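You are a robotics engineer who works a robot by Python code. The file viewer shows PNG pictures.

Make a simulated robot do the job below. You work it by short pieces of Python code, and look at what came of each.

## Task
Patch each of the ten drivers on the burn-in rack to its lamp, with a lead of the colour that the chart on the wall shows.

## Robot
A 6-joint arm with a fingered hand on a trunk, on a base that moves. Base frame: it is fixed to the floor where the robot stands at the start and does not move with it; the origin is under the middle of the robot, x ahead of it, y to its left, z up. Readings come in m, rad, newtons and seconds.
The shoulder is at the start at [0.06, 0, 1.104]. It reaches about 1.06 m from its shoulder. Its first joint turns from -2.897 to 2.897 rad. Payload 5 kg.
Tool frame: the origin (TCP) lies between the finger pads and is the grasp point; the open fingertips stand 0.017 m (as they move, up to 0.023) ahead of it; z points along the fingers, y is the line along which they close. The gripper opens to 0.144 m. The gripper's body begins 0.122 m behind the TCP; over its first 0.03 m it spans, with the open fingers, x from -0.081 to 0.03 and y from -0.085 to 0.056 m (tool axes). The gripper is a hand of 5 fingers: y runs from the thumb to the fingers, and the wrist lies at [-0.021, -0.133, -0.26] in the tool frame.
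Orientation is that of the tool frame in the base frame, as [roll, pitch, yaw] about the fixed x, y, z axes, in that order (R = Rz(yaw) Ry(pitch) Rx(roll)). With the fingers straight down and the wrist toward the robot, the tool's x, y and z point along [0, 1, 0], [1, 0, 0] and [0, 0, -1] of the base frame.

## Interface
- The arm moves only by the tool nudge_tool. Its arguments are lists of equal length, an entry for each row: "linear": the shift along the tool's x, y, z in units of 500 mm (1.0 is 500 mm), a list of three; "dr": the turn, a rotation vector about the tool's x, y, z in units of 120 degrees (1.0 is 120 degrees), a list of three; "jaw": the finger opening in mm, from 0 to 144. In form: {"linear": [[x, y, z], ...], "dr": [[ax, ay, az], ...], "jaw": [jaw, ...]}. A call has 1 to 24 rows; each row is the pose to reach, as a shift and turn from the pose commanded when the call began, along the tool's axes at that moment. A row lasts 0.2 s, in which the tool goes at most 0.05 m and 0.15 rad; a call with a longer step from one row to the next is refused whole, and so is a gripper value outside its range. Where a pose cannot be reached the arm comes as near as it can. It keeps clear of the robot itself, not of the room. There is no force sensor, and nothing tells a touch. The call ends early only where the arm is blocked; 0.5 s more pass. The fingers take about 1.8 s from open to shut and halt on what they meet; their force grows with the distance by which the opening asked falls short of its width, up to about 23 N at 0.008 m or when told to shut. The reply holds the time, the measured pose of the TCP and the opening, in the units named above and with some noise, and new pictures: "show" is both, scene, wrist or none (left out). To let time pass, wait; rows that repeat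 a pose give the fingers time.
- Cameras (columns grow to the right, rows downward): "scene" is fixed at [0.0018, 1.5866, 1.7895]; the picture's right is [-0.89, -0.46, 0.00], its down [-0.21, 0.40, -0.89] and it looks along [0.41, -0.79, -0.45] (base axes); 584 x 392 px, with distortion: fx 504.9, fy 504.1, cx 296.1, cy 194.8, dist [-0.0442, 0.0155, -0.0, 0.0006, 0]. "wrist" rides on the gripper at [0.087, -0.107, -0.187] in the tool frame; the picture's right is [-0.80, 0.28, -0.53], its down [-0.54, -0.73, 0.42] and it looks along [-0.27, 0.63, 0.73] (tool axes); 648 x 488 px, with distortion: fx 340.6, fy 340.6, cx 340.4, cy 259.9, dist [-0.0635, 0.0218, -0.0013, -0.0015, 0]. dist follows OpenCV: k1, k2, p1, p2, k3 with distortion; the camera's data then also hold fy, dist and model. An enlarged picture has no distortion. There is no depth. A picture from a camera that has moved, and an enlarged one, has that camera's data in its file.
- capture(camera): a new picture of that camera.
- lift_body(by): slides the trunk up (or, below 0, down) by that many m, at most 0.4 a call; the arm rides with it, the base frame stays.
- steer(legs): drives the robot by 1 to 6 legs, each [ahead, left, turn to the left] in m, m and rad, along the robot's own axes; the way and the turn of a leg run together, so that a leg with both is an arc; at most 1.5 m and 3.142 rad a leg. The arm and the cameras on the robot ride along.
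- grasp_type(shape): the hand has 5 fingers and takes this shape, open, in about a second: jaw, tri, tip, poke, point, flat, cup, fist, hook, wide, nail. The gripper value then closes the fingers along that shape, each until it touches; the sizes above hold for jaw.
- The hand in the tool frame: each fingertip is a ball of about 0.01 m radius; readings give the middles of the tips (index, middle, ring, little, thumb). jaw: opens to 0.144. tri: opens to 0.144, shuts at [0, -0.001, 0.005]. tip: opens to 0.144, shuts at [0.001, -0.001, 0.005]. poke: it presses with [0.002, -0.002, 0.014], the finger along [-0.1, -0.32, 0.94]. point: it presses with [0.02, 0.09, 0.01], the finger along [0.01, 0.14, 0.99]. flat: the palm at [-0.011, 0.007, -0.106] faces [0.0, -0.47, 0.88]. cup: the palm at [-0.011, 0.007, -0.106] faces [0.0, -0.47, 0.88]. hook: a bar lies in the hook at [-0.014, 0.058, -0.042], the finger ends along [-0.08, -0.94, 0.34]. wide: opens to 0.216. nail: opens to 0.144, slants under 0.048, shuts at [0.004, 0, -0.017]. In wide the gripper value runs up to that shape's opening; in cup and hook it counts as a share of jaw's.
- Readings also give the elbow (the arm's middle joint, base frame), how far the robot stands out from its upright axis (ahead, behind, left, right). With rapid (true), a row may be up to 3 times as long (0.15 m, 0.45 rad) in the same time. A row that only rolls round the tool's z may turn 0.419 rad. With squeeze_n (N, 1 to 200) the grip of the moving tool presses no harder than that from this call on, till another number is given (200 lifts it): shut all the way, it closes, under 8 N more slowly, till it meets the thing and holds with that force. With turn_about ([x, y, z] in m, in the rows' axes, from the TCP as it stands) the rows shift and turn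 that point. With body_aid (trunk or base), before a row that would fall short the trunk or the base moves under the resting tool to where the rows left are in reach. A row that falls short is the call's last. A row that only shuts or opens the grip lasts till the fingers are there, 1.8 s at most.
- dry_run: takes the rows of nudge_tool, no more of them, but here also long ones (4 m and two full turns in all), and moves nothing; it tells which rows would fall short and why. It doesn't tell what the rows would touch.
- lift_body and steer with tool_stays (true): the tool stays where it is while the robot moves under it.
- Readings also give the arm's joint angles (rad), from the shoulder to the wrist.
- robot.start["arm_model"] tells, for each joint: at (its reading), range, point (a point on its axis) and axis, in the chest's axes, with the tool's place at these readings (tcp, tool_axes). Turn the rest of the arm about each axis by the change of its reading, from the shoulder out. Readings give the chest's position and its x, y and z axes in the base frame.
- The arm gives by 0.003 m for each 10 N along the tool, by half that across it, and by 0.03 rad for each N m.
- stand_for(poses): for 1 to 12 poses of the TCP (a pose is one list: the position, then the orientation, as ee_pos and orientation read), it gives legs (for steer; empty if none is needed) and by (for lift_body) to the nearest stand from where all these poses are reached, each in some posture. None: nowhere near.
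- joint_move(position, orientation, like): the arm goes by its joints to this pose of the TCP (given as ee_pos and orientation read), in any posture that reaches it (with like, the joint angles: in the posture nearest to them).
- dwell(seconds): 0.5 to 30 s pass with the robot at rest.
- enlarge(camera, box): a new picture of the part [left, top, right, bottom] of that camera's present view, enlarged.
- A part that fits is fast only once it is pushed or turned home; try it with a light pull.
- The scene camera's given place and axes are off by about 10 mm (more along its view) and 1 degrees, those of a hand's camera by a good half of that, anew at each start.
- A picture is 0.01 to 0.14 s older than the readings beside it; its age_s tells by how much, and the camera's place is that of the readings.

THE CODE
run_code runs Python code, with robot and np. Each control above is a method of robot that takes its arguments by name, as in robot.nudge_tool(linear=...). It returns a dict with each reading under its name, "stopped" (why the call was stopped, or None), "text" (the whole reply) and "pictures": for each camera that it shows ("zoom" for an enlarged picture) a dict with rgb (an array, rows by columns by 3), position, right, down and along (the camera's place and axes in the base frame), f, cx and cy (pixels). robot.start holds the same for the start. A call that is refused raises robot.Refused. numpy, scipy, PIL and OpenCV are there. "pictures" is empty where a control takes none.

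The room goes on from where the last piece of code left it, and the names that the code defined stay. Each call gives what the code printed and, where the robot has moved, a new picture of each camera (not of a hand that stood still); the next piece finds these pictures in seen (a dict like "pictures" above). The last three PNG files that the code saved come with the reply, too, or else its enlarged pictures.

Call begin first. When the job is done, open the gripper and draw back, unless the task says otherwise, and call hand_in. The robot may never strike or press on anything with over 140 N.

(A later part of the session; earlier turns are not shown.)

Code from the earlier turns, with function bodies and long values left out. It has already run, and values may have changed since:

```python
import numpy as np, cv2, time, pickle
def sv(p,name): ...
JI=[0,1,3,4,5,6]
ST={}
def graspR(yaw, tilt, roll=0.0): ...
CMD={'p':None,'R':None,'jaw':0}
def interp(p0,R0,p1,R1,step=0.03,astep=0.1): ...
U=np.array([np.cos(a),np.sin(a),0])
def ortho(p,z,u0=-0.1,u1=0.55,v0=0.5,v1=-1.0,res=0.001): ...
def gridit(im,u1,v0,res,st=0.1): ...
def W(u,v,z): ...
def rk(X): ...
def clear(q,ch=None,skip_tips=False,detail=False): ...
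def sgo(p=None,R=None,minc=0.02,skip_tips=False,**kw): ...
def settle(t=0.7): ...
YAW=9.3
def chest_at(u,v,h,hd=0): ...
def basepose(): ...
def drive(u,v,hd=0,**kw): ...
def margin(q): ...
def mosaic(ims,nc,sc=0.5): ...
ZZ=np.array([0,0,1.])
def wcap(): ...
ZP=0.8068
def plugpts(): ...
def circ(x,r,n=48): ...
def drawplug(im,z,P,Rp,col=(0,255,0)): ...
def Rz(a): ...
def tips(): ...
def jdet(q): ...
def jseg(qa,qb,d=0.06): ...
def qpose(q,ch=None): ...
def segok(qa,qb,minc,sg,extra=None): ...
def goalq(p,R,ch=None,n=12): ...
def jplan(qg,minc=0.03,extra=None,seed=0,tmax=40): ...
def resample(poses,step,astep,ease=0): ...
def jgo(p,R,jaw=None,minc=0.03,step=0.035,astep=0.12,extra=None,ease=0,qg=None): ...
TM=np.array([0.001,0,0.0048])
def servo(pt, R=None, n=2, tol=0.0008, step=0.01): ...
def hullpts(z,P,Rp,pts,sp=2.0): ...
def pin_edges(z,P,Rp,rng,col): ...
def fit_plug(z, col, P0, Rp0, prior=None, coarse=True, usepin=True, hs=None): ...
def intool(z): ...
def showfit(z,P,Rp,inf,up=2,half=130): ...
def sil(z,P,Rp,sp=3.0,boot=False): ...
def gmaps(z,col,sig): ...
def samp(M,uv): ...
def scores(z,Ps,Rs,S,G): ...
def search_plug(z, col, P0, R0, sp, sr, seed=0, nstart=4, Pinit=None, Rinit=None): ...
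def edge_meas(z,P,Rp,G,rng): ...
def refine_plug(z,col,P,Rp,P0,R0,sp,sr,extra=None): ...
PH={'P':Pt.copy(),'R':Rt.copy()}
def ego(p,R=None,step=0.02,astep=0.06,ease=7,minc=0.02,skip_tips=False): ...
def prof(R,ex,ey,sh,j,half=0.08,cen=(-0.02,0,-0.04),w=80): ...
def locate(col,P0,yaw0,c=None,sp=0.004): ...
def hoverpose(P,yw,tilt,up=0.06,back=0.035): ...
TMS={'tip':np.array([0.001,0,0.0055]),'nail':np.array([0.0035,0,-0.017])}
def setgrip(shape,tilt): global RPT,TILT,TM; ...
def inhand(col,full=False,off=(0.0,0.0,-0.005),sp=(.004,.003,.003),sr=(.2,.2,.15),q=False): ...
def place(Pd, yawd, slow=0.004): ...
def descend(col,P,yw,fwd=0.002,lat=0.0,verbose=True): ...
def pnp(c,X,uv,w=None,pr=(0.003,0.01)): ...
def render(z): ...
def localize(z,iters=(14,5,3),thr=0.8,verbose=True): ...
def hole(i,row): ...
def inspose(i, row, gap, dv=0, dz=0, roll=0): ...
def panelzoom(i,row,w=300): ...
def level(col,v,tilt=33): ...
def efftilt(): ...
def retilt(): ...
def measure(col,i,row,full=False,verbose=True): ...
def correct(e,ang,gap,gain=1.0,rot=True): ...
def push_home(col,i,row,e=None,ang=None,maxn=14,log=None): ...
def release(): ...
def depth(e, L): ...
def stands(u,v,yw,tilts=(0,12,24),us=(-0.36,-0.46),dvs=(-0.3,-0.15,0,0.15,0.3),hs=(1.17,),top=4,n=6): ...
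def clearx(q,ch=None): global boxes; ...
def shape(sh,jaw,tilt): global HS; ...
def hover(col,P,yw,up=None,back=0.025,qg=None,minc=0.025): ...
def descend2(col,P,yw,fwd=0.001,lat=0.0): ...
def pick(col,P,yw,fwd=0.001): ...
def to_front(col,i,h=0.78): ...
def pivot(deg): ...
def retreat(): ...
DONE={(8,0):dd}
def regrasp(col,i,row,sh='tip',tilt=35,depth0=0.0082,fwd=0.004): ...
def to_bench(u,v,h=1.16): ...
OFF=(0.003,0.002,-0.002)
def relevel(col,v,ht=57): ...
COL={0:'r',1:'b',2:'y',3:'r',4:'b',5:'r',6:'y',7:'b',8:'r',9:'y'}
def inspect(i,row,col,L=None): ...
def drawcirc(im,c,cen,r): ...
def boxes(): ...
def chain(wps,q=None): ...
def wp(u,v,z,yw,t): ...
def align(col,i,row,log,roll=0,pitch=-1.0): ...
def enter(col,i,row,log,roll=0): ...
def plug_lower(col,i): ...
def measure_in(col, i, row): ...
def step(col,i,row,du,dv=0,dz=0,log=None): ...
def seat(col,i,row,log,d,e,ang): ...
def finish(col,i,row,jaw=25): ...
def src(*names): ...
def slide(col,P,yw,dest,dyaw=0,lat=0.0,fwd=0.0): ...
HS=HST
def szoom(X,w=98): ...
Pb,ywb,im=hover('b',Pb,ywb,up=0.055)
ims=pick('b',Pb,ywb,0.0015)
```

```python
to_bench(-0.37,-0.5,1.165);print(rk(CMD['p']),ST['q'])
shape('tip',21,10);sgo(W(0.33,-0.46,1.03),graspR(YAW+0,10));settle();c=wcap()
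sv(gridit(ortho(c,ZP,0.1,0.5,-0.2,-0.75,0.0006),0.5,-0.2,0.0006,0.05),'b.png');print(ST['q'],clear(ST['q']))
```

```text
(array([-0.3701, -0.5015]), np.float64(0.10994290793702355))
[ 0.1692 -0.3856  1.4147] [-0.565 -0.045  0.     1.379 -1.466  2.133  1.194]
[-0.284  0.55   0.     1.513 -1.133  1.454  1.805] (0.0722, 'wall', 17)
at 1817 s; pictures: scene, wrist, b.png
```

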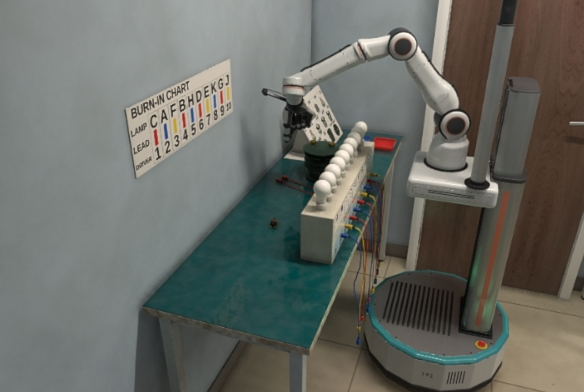

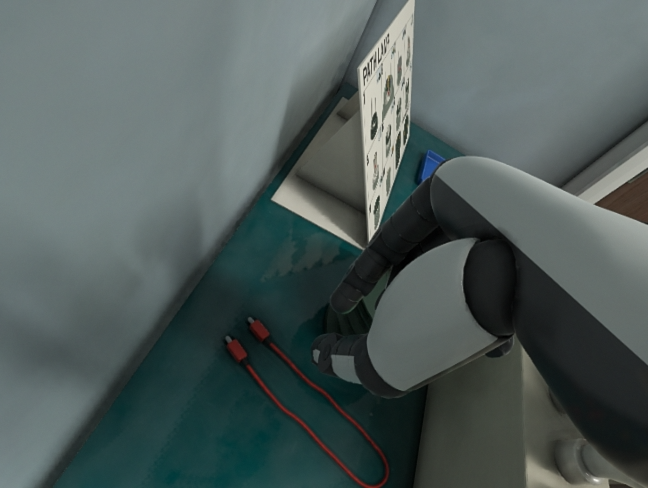

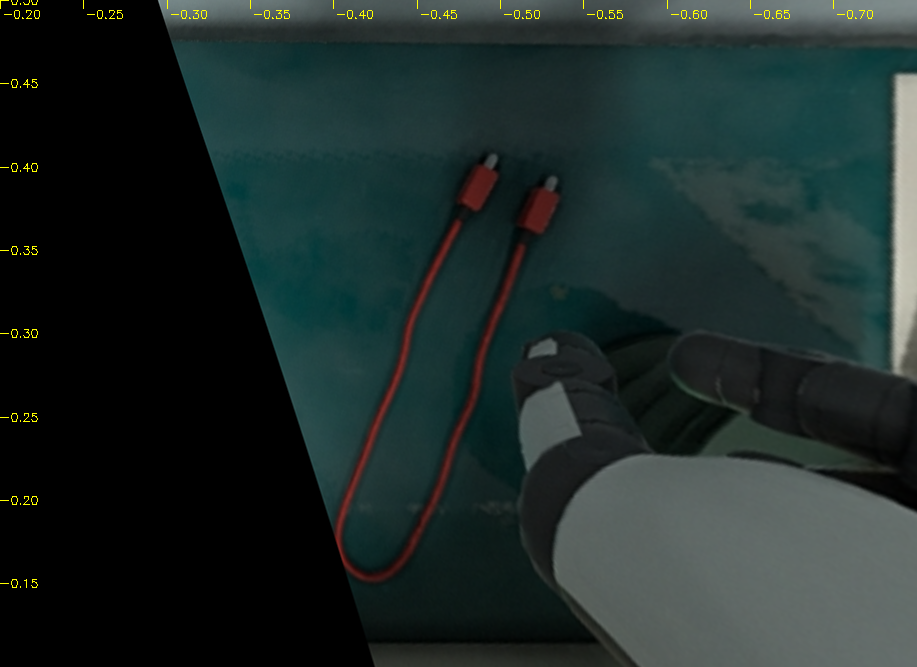

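```python
Ra,ywa,ima=locate('r',W(0.388,-0.488,ZP),YAW-26);a=rk(Ra)
def lampclear(p,R):
    X=rk(p+HS[:,:3]@R.T);dr=np.hypot(X[:,0]-0.223,X[:,1]+0.60)-0.085;dz=X[:,2]-0.975
    d=np.where((dr>0)&(dz>0),np.hypot(dr,dz),np.maximum(dr,dz))-HS[:,3];return round(float(d.min()),3),int(d.argmin()),round(float((0.478-X[:,0]-HS[:,3]).min()),3)
for yw in (-26,-15,-5):
    for t in (12,18,24):
        R=graspR(YAW+yw,t);p=W(a[0],a[1],0.813)-R@TMS['tip']
        for bv in(-0.5,-0.3):
            ch=chest_at(-0.37,bv,1.165);s=goalq(p,R,ch,n=6)
            print(yw,t,bv,lampclear(p,R),[(q[JI].round(1).tolist(),round(float(margin(q)),2),round(float(jdet(q)),2),clearx(q,ch)) for q in s[:1]])
```

```text
locate 92 [ 0.3872 -0.4856  0.8068] [  0.1  -1.2 -20. ] yaw rel -28.3 161 164
-26 12 -0.5 (0.037, 12, -0.017) [([-0.2, 1.2, 1.0, -1.1, 1.6, 2.1], 0.87, 1.44, (-0.0172, 'wall', 15))]
-26 12 -0.3 (0.037, 12, -0.017) [([0.0, 1.1, 1.1, -1.1, 1.4, 2.0], 0.94, 1.55, (-0.0172, 'wall', 15))]
-26 18 -0.5 (0.034, 12, 0.003) [([-0.3, 1.1, 1.1, -1.1, 1.5, 2.3], 0.71, 1.57, (0.0027, 'wall', 15))]
-26 18 -0.3 (0.034, 12, 0.003) [([0.0, 1.1, 1.2, -1.2, 1.3, 2.3], 0.75, 1.59, (0.0027, 'wall', 15))]
-26 24 -0.5 (0.032, 12, 0.023) [([-0.3, 1.1, 1.2, -1.2, 1.4, 2.5], 0.53, 1.63, (0.0204, 'green2', 10))]
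-26 24 -0.3 (0.032, 12, 0.023) [([0.0, 1.0, 1.3, -1.3, 1.2, 2.5], 0.53, 1.57, (0.0204, 'green2', 10))]
-15 12 -0.5 (0.023, 11, -0.001) [([-0.2, 1.1, 1.1, -1.1, 1.4, 2.1], 0.88, 1.61, (-0.0009, 'wall', 15))]
-15 12 -0.3 (0.023, 11, -0.001) [([0.1, 1.0, 1.3, -1.2, 1.2, 2.1], 0.94, 1.55, (-0.0009, 'wall', 15))]
-15 18 -0.5 (0.021, 11, 0.02) [([-0.3, 1.0, 1.3, -1.2, 1.3, 2.3], 0.68, 1.63, (0.0154, 'green2', 9))]
-15 18 -0.3 (0.021, 11, 0.02) [([0.0, 1.0, 1.4, -1.2, 1.1, 2.3], 0.72, 1.5, (0.0154, 'green2', 9))]
-15 24 -0.5 (0.019, 11, 0.042) [([-0.3, 1.0, 1.4, -1.3, 1.2, 2.5], 0.48, 1.62, (0.01, 'green2', 10))]
-15 24 -0.3 (0.019, 11, 0.042) [([0.0, 1.0, 1.5, -1.4, 1.0, 2.5], 0.49, 1.42, (0.01, 'green2', 10))]
-5 12 -0.5 (0.012, 11, 0.016) [([-0.2, 1.0, 1.3, -1.1, 1.2, 2.1], 0.88, 1.61, (-0.0001, 'green2', 9))]
-5 12 -0.3 (0.012, 11, 0.016) [([0.1, 1.0, 1.4, -1.2, 1.0, 2.1], 0.94, 1.45, (-0.0001, 'green2', 9))]
-5 18 -0.5 (0.007, 11, 0.038) [([-0.3, 1.0, 1.4, -1.2, 1.1, 2.3], 0.66, 1.56, (-0.0028, 'green2', 9))]
-5 18 -0.3 (0.007, 11, 0.038) [([0.1, 0.9, 1.5, -1.3, 0.9, 2.3], 0.7, 1.33, (-0.0028, 'green2', 9))]
-5 24 -0.5 (0.003, 11, 0.06) [([-0.3, 1.0, 1.5, -1.3, 1.0, 2.6], 0.44, 1.49, (-0.002, 'green2', 9))]
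-5 24 -0.3 (0.003, 11, 0.06) [([0.1, 0.9, 1.6, -1.5, 0.8, 2.6], 0.43, 1.22, (-0.002, 'green2', 9))]
at 1817 s; pictures: 2008_zoom.png
```

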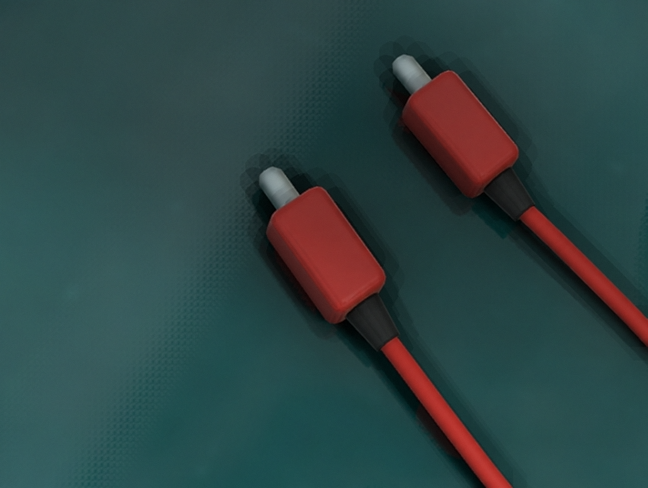

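```python
shape('tip',21,24)
R0_=graspR(YAW-26,24);R1_=graspR(YAW+5,24)
print([lampclear(p,R) for p,R in interp(W(a[0],a[1],0.813)-R0_@TM,R0_,W(0.395,-0.365,0.818)-R1_@TM,R1_,0.02,0.1)])
sgo(W(0.36,-0.47,1.0),R0_);Ra,ywa,im=hover('r',Ra,YAW-26,up=0.06,back=0.012,minc=0.012);print(lampclear(CMD['p'],CMD['R']))
ims=slide('r',Ra,YAW-26,W(0.395,-0.365,ZP),31,lat=-0.002,fwd=0.0);settle();Ra,ywa,im=locate('r',W(0.395,-0.365,ZP),YAW+5);sv(mosaic(ims+[im],3,0.7),'a.png')
```

```text
[(0.044, 12, 0.03), (0.056, 12, 0.038), (0.068, 11, 0.046), (0.079, 11, 0.055), (0.09, 11, 0.063), (0.101, 11, 0.071)]
locate 116 [ 0.3865 -0.4852  0.8072] [  0.5  -0.5 -20.1] yaw rel -28.4 198 206
(0.019, 12, 0.039)
inhand 126 [ -0.5  -1.8 -17.8] [-0.2 -0.8 -2.1] tip [ 21.4  -2.6 -17.5] 188 199 0.26 gap 0.0196 [  0.2 -20.9  -0.2] [-1.1 22.1 -0. ]
inhand 146 [-0.1 -1.2 -5.1] [-0.2 -0.5 -2.2] tip [21.8 -2.1 -4.9] 206 226 0.19 gap 0.0205 [  0.2 -20.9  -0.2] [-2.2 20.8  1.3]
locate 71 [ 0.3946 -0.3622  0.8071] [-0.3  0.9 18.7] yaw rel 10.3 94 101
at 1838 s; pictures: scene, wrist, a.png
```

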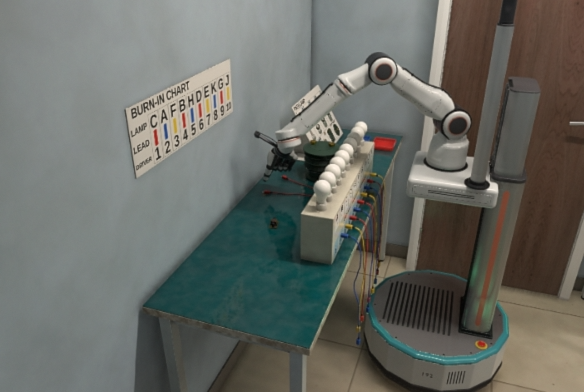

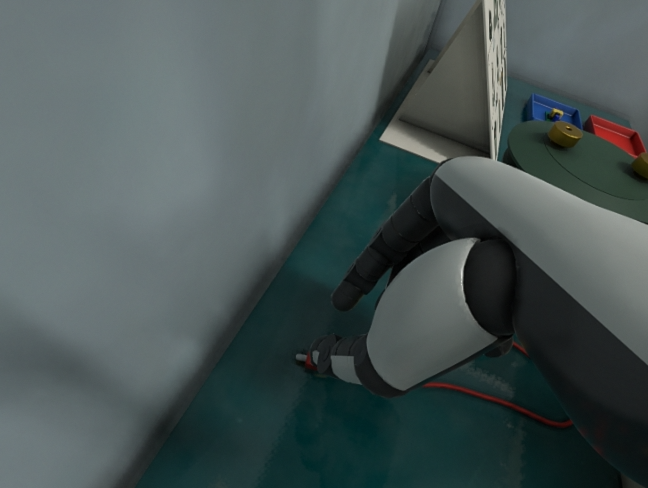

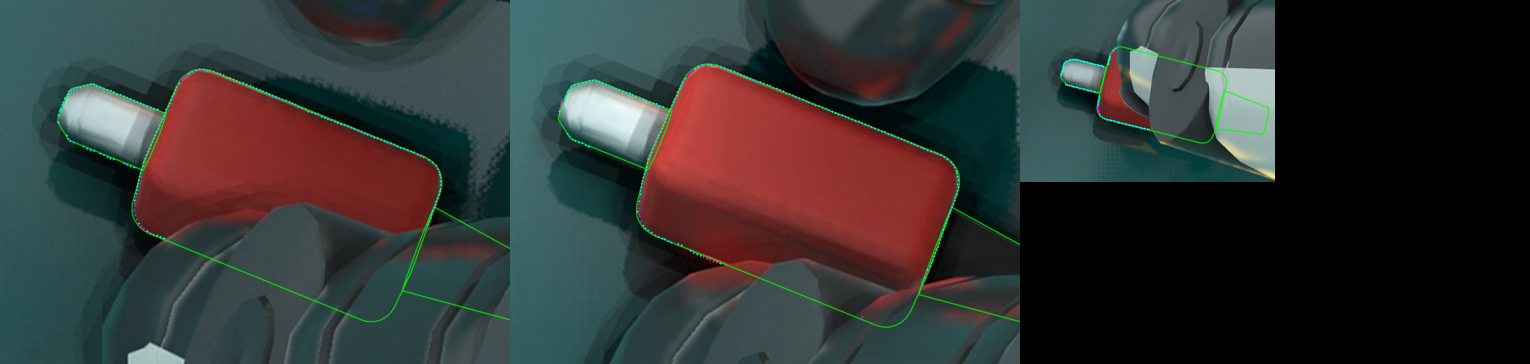

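```python
sgo(W(0.36,-0.36,0.93),graspR(YAW+10,24),minc=0.01);shape('nail',22,25)
Ra,ywa,im=hover('r',Ra,ywa,up=0.055,minc=0.012);sv(im,'a.png');print(ST['q'],clear(ST['q']))
chain([wp(0.39,-0.362,0.80,10,25),wp(0.39,-0.36,0.9,10,25),wp(0.35,-0.39,1.15,10,30),wp(0.33,-0.41,1.42,10,50),wp(0.24,-0.36,1.63,0,70)])
```

```text
locate 145 [ 0.3943 -0.3631  0.8073] [ 0.5 -1.1 19.8] yaw rel 11.5 233 247
[-0.421  0.857  0.     1.592 -1.375  0.977  2.555] (0.0461, 'bulbs', 35)
[ 0.39 -0.36  0.8 ] {'q': array([-0.4143,  0.9854,  0.    ,  1.4888, -1.3944,  0.959 ,  2.5958]), 'err': 0.0, 'jump': 0.04, 'margin': 0.41, 'clear': (0.0119, 'table', 0)}
[ 0.39 -0.36  0.9 ] {'q': array([-0.4172,  0.7906,  0.    ,  1.5461, -1.3109,  1.0379,  2.4118]), 'err': 0.0, 'jump': 0.03, 'margin': 0.43, 'clear': (0.0285, 'table', 0)}
[ 0.35 -0.39  1.15] {'q': array([-0.4055,  0.297 ,  0.    ,  1.675 , -1.2394,  1.2345,  2.071 ]), 'err': 0.0, 'jump': 0.04, 'margin': 0.61, 'clear': (0.0764, 'wall', 0)}
[ 0.33 -0.41  1.42] {'q': array([-0.4162, -0.0086,  0.    ,  1.5414, -1.3209,  1.3347,  1.9645]), 'err': 0.0, 'jump': 0.03, 'margin': 0.44, 'clear': (0.1172, 'wall', 0)}
[ 0.24 -0.36  1.63] {'q': array([-0.7347, -0.0192,  0.    ,  1.2268, -1.8462,  1.8545,  1.9489]), 'err': 0.0, 'jump': 0.05, 'margin': 0.39, 'clear': (0.1514, 'wall', 0)}
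at 1844 s; pictures: scene, wrist, a.png
```

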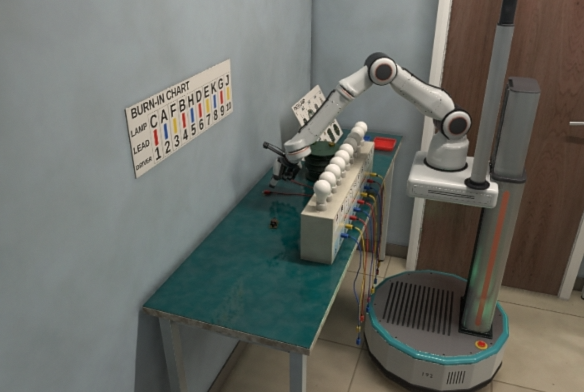

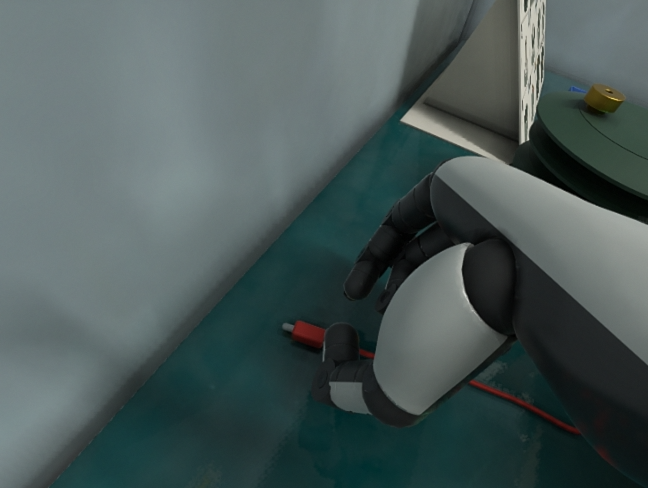

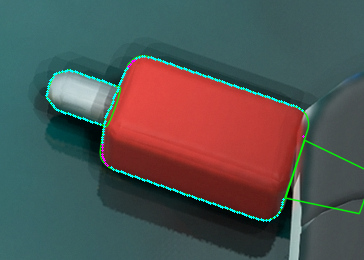

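```python
ims=pick('r',Ra,ywa,0.0015)
assert ST['finger_gap']>0.004 and PH['inl']>70
ego(*wp(0.385,-0.36,0.9,10,25),minc=0.005,skip_tips=True,ease=2);ego(*wp(0.35,-0.39,1.15,10,30),ease=2);ego(*wp(0.34,-0.42,1.42,10,50),ease=5);ego(*wp(0.24,-0.33,1.64,0,70),ease=7);settle(1.5)
ims.append(inhand('r',off=OFF));sv(mosaic(ims,2,0.7),'a.png');sv(szoom(W(0.23,-0.33,1.1),160),'b.png')
```

```text
inhand 136 [  1.5   0.7 -17. ] [-0.2 -0.7 -0.1] tip [ 23.4   0.7 -16.7] 219 233 0.23 gap 0.0234 [  1.1 -20.5  -0.2] [-0.8 22.6  1. ]
inhand 143 [ 1.5  0.7 -1.5] [ 0.2 -0.6 -0. ] tip [23.4  0.6 -1.3] 226 262 0.33 gap 0.0199 [  0.4 -18.5  -0.2] [-0.5 19.8  1.8]
inhand 111 [ 1.3  1.2 -1.5] [-1.4 -0.2  2.9] tip [23.2  2.3 -1.5] 148 197 0.28 gap 0.0092 [  1.  -14.3  -0.9] [ 0.7 15.   0.8]
inhand 114 [ 2.1 -0.1 -3.3] [ 3.1 -2.1  0.7] tip [24.   0.1 -2.5] 193 216 0.31 gap 0.0089 [  1.  -14.3  -0.9] [-0.  14.4  1.5]
at 1875 s; pictures: scene, wrist, a.png, b.png
```

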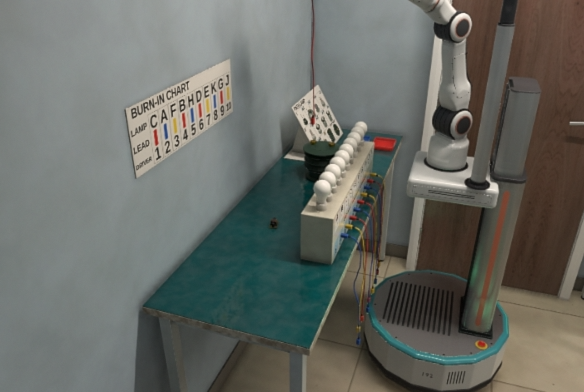

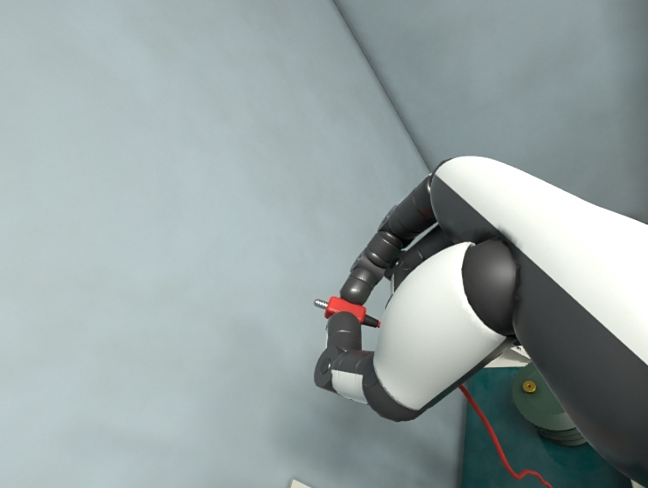

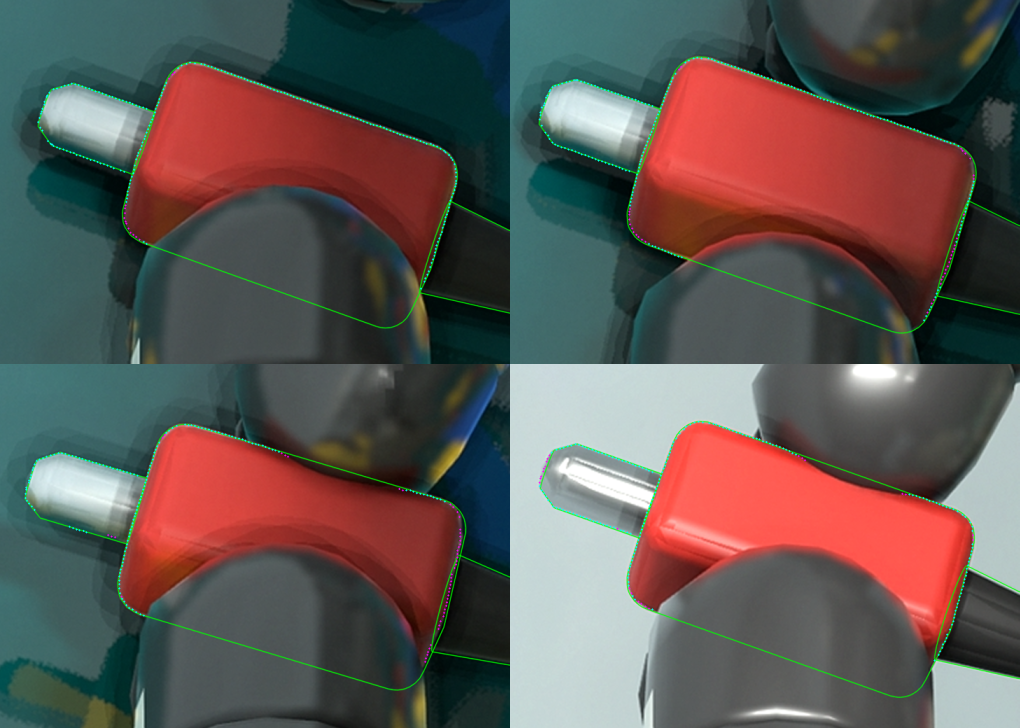

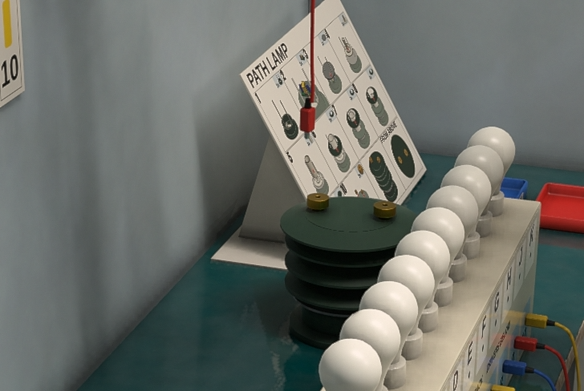

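```python
print(drive(-0.685,-0.115));settle(1.0);print(rk(CMD['p']));to_front('r',0,0.75);print(efftilt())
```

```text
(array([-0.6931, -0.1132]), np.float64(0.7974922620940124))
[-0.084   0.0619  1.6401]
inhand 113 [ 2.2  0.1 -3.2] [ 1.4 -3.9  1.7] tip [24.1  0.7 -1.7] 187 212 0.29 gap 0.0089 [  1.  -14.3  -0.9] [-0.3 15.4  1.8]
[-0.1215 -0.0039  0.8889] [-0.621 -0.124  0.     1.864 -1.44   1.691  2.093]
21.118798280645443
at 1897 s; pictures: scene, wrist, 2078_zoom.png
```

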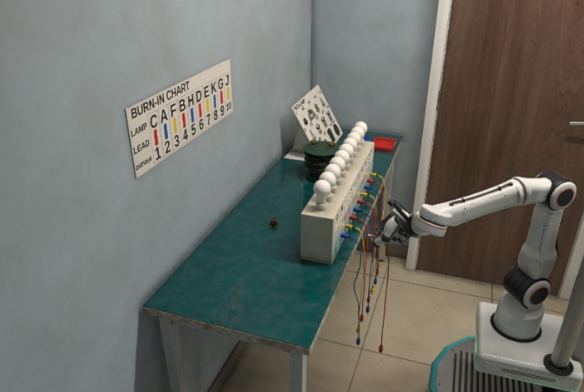

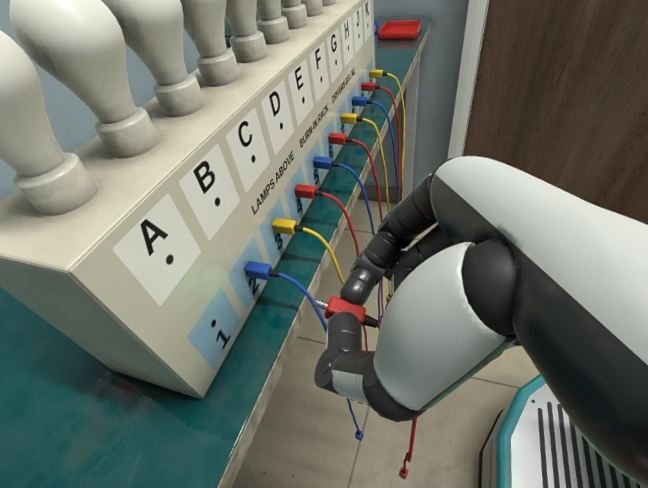

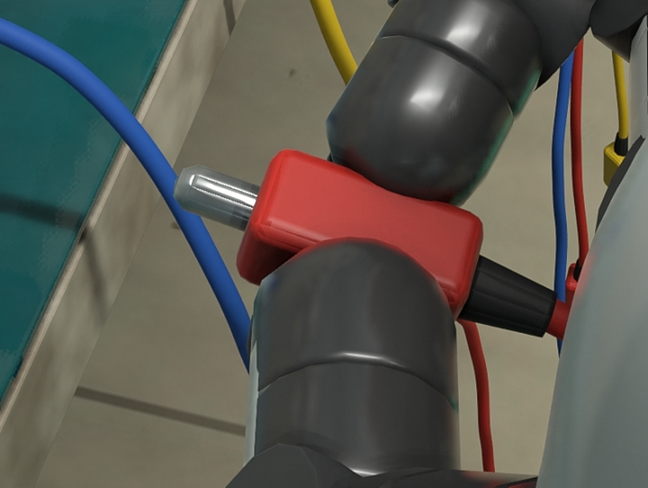

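```python
print(plug_lower('r',0))
```

```text
inhand 111 [ 2.3 -0.1 -3.3] [ 1.6 -3.5  1.6] tip [24.1  0.5 -1.9] 198 214 0.31 gap 0.0086 [  1.1 -14.3  -0.7] [-0.1 15.5  1. ]
eff 29.488415661766883
tip-hole (u,v,z) mm [-12.43  -0.44   1.9 ] yaw,pitch [0.8 1.5] eff tilt 27.2 inl 176 loc 30
tip-hole (u,v,z) mm [-4.62  0.12 -1.16] yaw,pitch [-1.2 -1.1] eff tilt 27.4 inl 168 loc 21
tip-hole (u,v,z) mm [-3.25 -1.08  0.15] yaw,pitch [-1.7 -2. ] eff tilt 28.3 inl 190 loc 21
tip-hole (u,v,z) mm [-3.45  0.23  0.65] yaw,pitch [-1.7 -2. ] eff tilt 28.2 inl 191 loc 20
  depth 3.73 raw [ 3.7  0.1 -0.6] yaw,pitch [-0.8 -1.1] in hand [ 1.8 -1.3 -4.6] cmd-true [ 0.1  0.6 -0.4] 151 23
  depth 3.89 raw [ 3.9 -0.2 -0.7] yaw,pitch [-1.6 -1. ] in hand [ 1.5 -1.5 -4.6] cmd-true [ 1.7  0.2 -0.6] 143 23
  depth 6.96 raw [ 7.  -0.6 -1. ] yaw,pitch [-2.1  0.1] in hand [ 1.6 -1.3 -4.2] cmd-true [ 0.7 -0.2  0.1] 112 21
  depth 8.30 raw [ 8.3 -0.6 -1.1] yaw,pitch [-1.1 -0.2] in hand [ 1.5 -1.3 -4.2] cmd-true [ 1.3 -0.5 -0. ] 107 19
  depth 8.46 raw [ 8.5 -0.3 -0.9] yaw,pitch [-0.4 -0.4] in hand [ 1.4 -1.3 -4.3] cmd-true [ 2.  -0.6 -0.2] 115 24
  depth 8.51 raw [ 8.5 -0.3 -0.9] yaw,pitch [-0.1 -0.1] in hand [ 1.4 -1.2 -4.3] cmd-true [ 3.  -0.5 -0.1] 113 25
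  depth 8.46 raw [ 8.5 -0.9 -1.1] yaw,pitch [0.8 0.8] in hand [-1.2 -0.1 -4.5] cmd-true [-1.7  1.4 -0. ] 188 21
released depth 8.46
True
at 1937 s; pictures: scene, wrist, a.png
```

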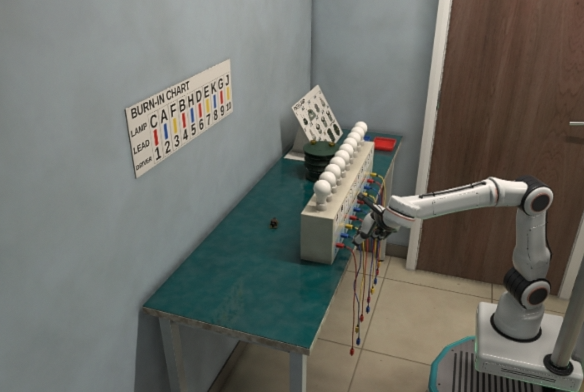

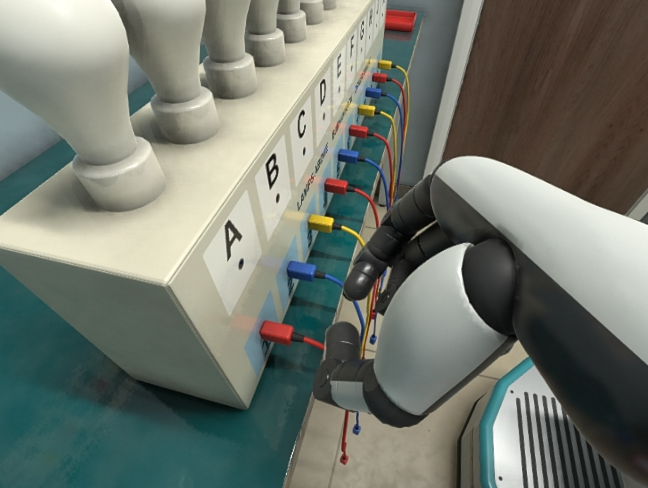

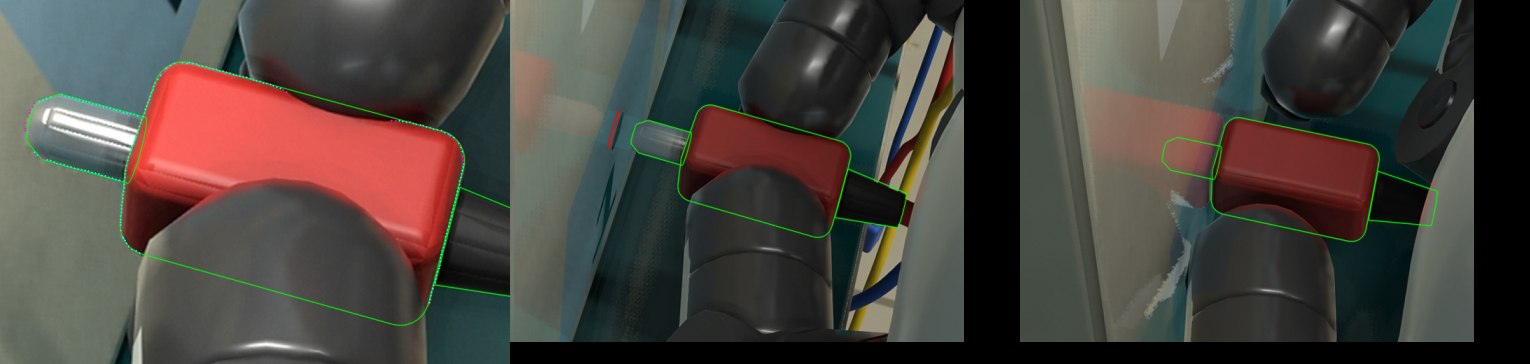

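```python
sgo(W(-0.09,-0.03,0.96),graspR(YAW,30));shape('tip',21,30)
def inspect_group(idx,row=0,cols=None):
    settle();L=localize(wcap(),verbose=False);ims=[]
    for i in idx:
        d,im=inspect(i,row,(cols or COL)[i],L);ims.append(im);DONE[(i,row)]=d
    return ims
ims=[]
sgo(W(-0.06,-0.096,0.93),graspR(YAW,30));ims+=inspect_group([0,1,2])
sgo(W(-0.08,-0.096,0.95));print(drive(-0.68,-0.36));sgo(W(-0.06,-0.294,0.93),graspR(YAW,30));ims+=inspect_group([3,4,5])
sv(mosaic(ims,3,1),'a.png')
```

```text
socket 0 0 r tip [ 8.62 -0.03  0.03] [ 1.2 -0.6  0.1] 192 loc 43
socket 1 0 b tip [ 8.56 -0.05 -0.21] [ 1.4  0.3 -0.1] 175 loc 43
socket 2 0 y tip [ 8.42 -0.29 -0.36] [ 1.4  0.7 -0.5] 167 loc 43
(array([-0.6813, -0.3617]), np.float64(0.22453446696318835))
socket 3 0 r tip [8.24 0.18 0.16] [ 1.7 -1.1 -0.1] 191 loc 46
socket 4 0 b tip [7.85 0.17 0.09] [-1.3 -0.7 -0.3] 162 loc 46
socket 5 0 r tip [ 7.59 -0.05 -0.25] [ 1.7  0.  -0.6] 149 loc 46
at 1949 s; pictures: scene, wrist, a.png
```

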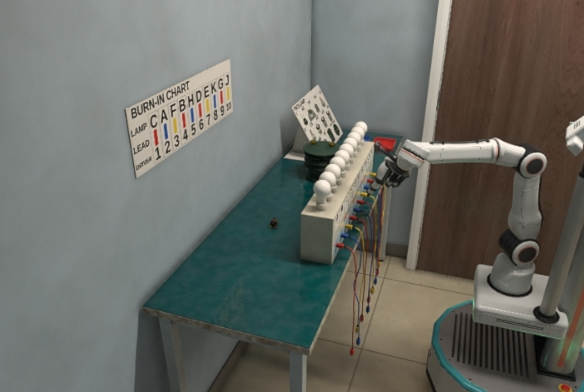

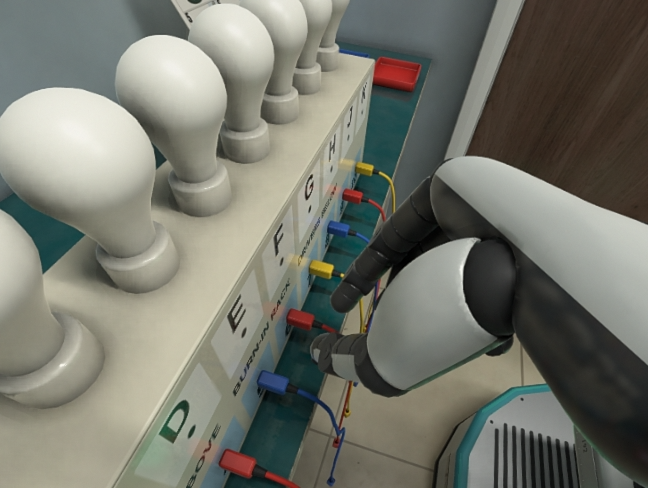

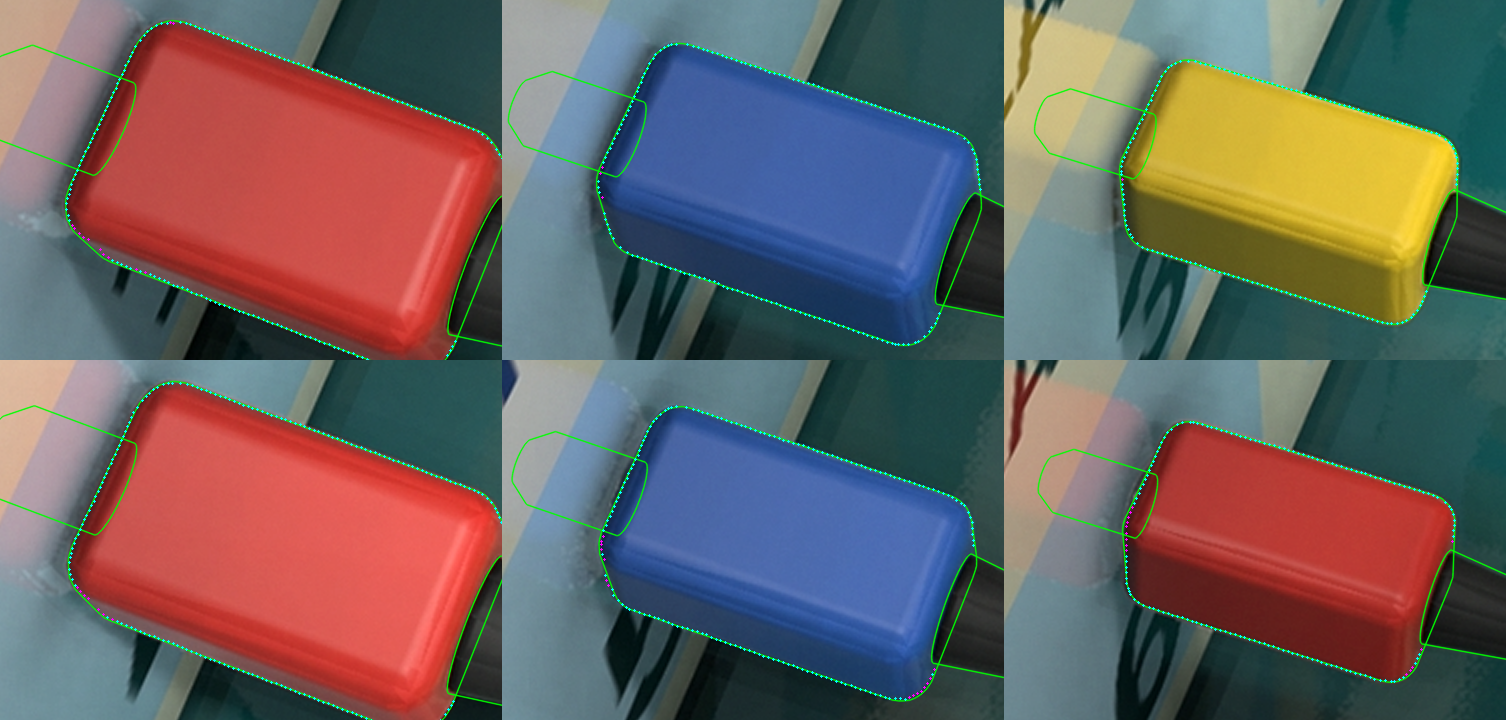

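```python
ims=[]
sgo(W(-0.08,-0.294,0.95));print(drive(-0.68,-0.58));sgo(W(-0.06,-0.47,0.93),graspR(YAW,30));ims+=inspect_group([5,6,7,8])
sgo(W(-0.06,-0.56,0.93),graspR(YAW,30));ims+=inspect_group([7,8,9])
sv(mosaic(ims,4,0.75),'a.png')
```

```text
(array([-0.6789, -0.5717]), np.float64(0.16723868745010506))
Traceback (most recent call last):
  File "code144", line 2, in <module>
    sgo(W(-0.08,-0.294,0.95));print(drive(-0.68,-0.58));sgo(W(-0.06,-0.47,0.93),graspR(YAW,30));ims+=inspect_group([5,6,7,8])
                                                                                                     ~~~~~~~~~~~~~^^^^^^^^^^^
  File "code143", line 5, in inspect_group
    d,im=inspect(i,row,(cols or COL)[i],L);ims.append(im);DONE[(i,row)]=d
         ~~~~~~~^^^^^^^^^^^^^^^^^^^^^^^^^^
  File "code80", line 9, in inspect
    P,Rp,sc=search_plug(z,col,P0,R0,sp,sr,nstart=2);P,Rp,inf=refine_plug(z,col,P,Rp,P0,R0,sp,sr)
            ~~~~~~~~~~~^^^^^^^^^^^^^^^^^^^^^^^^^^^^
IndexError: index -1 is out of bounds for axis 0 with size 0
at 1953 s; pictures: scene, wrist, 2167_zoom.png
```

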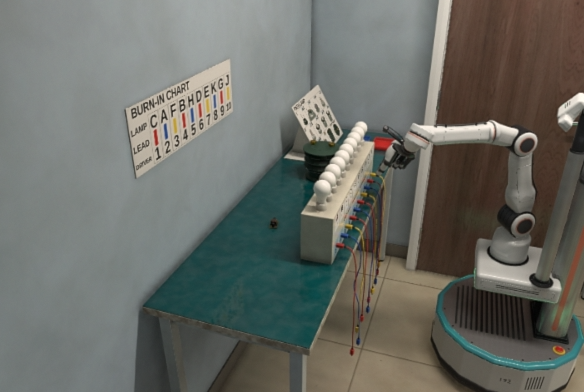

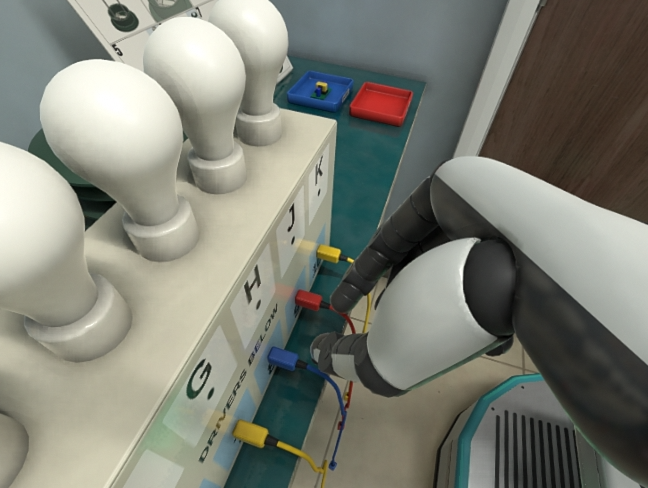

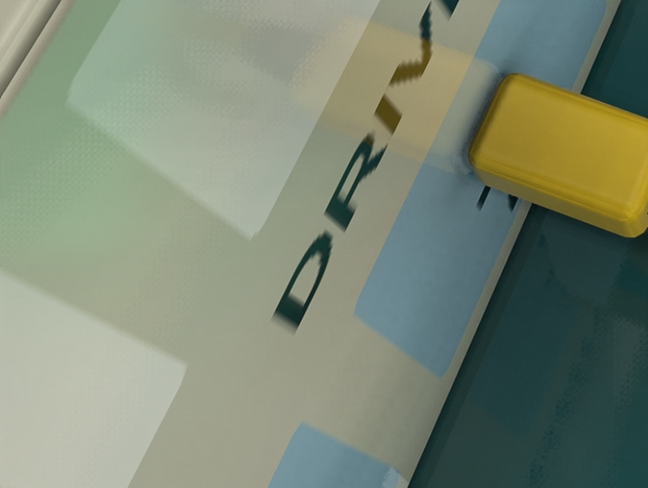

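```python
ims=inspect_group([6,7,8,9])
sgo(W(-0.06,-0.44,0.93),graspR(YAW,30));ims+=inspect_group([5,6,7,9])
sv(mosaic(ims,4,0.75),'a.png')
```

```text
socket 6 0 y tip [8.41 0.17 0.07] [ 2.1 -0.6 -0.1] 185 loc 27
socket 7 0 b tip [ 8.44  0.11 -0.13] [ 1.6 -0.3 -0.3] 176 loc 27
socket 8 0 r tip [ 8.32 -0.17 -0.32] [ 1.5  0.1 -0.9] 154 loc 27
socket 9 0 y tip [ 8.35 -0.1  -0.16] [ 0.1 -0.3 -0.9] 137 loc 27
socket 5 0 r tip [ 7.64  0.35 -0.05] [ 5.  -0.1  1. ] 124 loc 30
socket 6 0 y tip [ 8.35  0.09 -0.07] [ 1.9 -0.2 -0.2] 182 loc 30
socket 7 0 b tip [ 8.33 -0.04 -0.29] [ 2.4  0.2 -0.7] 164 loc 30
socket 9 0 y tip [ 8.15 -0.07 -0.12] [-3.  -0.5 -0.7] 133 loc 30
at 1955 s; pictures: scene, wrist, a.png
```

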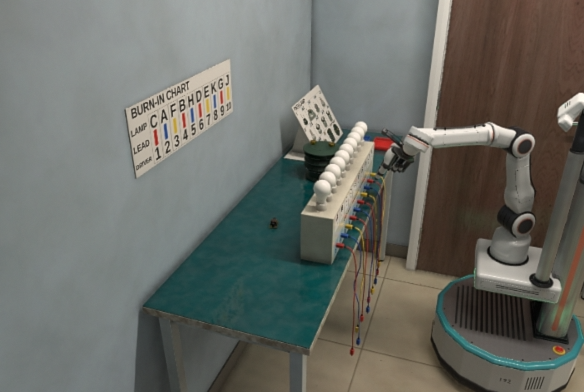

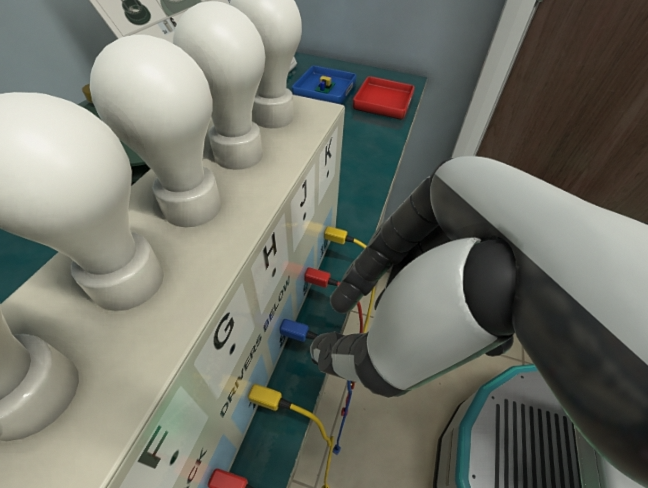

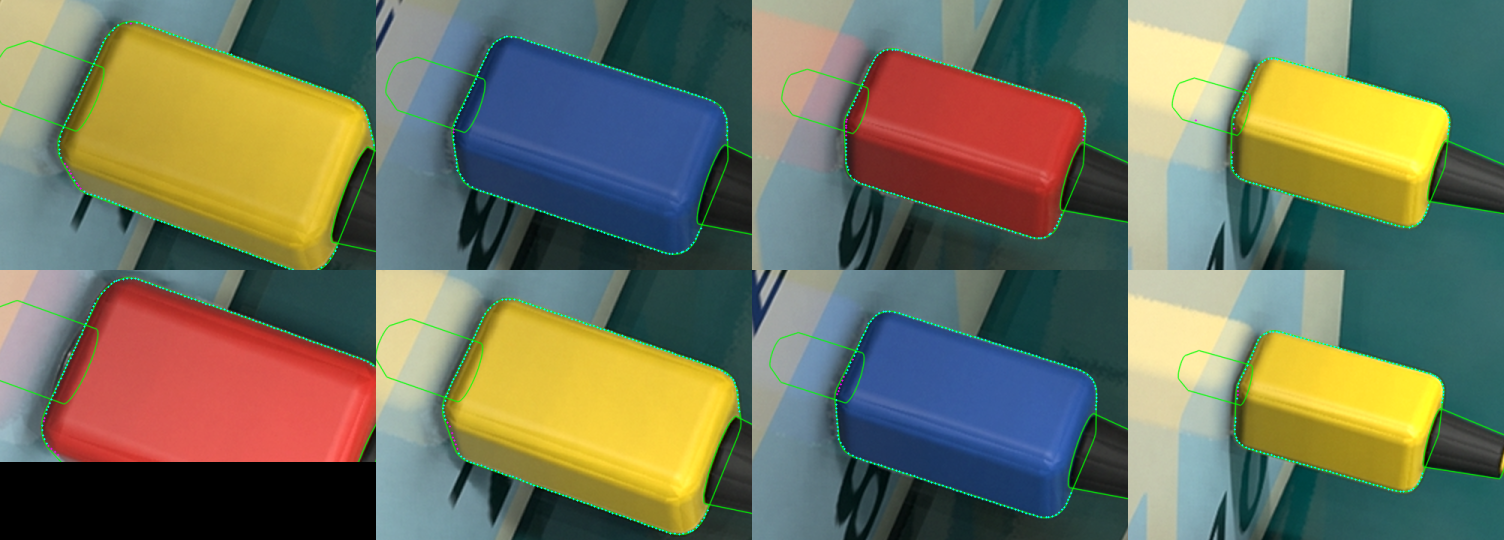

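```python
sgo(W(-0.08,-0.44,0.95));print(drive(-0.68,-0.41))
def reseat(col,i,row,d0):
    ims=regrasp(col,i,row,'tip',35,d0,0.003);log=[]
    d,e,ang=step(col,i,row,0,0,0,log);PH['load0']=(rk(CMD['p'])-rk(PH['L']['ap']))[0]
    ok=seat(col,i,row,log,d,e,ang);print(ok)
    dd,zi=finish(col,i,row,23);retreat();sv(mosaic(ims+[log[-1],zi],2,0.7),'a.png');return dd
sgo(hole(5,0)-U*0.06+ZZ*0.08,graspR(YAW,35));reseat('r',5,0,0.0077)
```

```text
(array([-0.6804, -0.4117]), np.float64(-0.23383176914147086))
loc n 40 med 0.31 shift [-0.1 -0.3  0.5] [-3.7 -0.6  0. ]
inhand 94 [ 2.5  0.9 -2.4] [ 2.3 -2.5  0.9] tip [24.3  1.2 -1.5] 168 172 0.15 gap 0.0227 [ -0.2 -21.3  -0.8] [-1.3 23.9  0.6]
inhand 55 [ 5.7 -0.2  0.5] [-4.  -0.6  9.7] tip [27.3  3.6  0.6] 98 109 0.25 gap 0.008 [  9.5 -11.3   5.6] [ 0.6 14.2  2.4]
  depth 6.80 raw [ 6.8 -0.9 -0.6] yaw,pitch [1.2 2.1] in hand [ 2.4  0.3 -1.3] cmd-true [ 1.4 -0.8  2. ] 91 40
  depth 7.80 raw [ 7.8 -0.3 -0.4] yaw,pitch [ 1.4 -1. ] in hand [ 1.8  0.4 -1.7] cmd-true [ 1.8 -0.5  1.1] 103 42
  depth 7.81 raw [ 8.  -0.4 -0.7] yaw,pitch [ 1.4 -1.2] in hand [ 1.5  0.3 -1.8] cmd-true [ 2.5 -0.1  0.9] 103 40
  depth 8.07 raw [ 8.1 -0.4 -0.6] yaw,pitch [ 2.2 -0.2] in hand [ 1.4  0.  -2.2] cmd-true [3.1 0.2 0.5] 94 41
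  depth 8.47 raw [ 8.5 -0.4 -0.6] yaw,pitch [ 1.9 -0. ] in hand [ 1.2 -0.1 -2.3] cmd-true [3.5 0.7 0.4] 90 38
  depth 8.47 raw [ 8.4 -0.2 -0.2] yaw,pitch [ 1.6 -0.1] in hand [ 1.  -0.1 -2.4] cmd-true [4.3 1.2 0.4] 96 37
True
  depth 8.39 raw [ 8.4 -0.3 -0.4] yaw,pitch [ 0.1 -0.4] in hand [-2.1 -0.1 -2.5] cmd-true [0.4 0.7 0.2] 148 38
released depth 8.39
at 1983 s; pictures: scene, wrist, a.png
```

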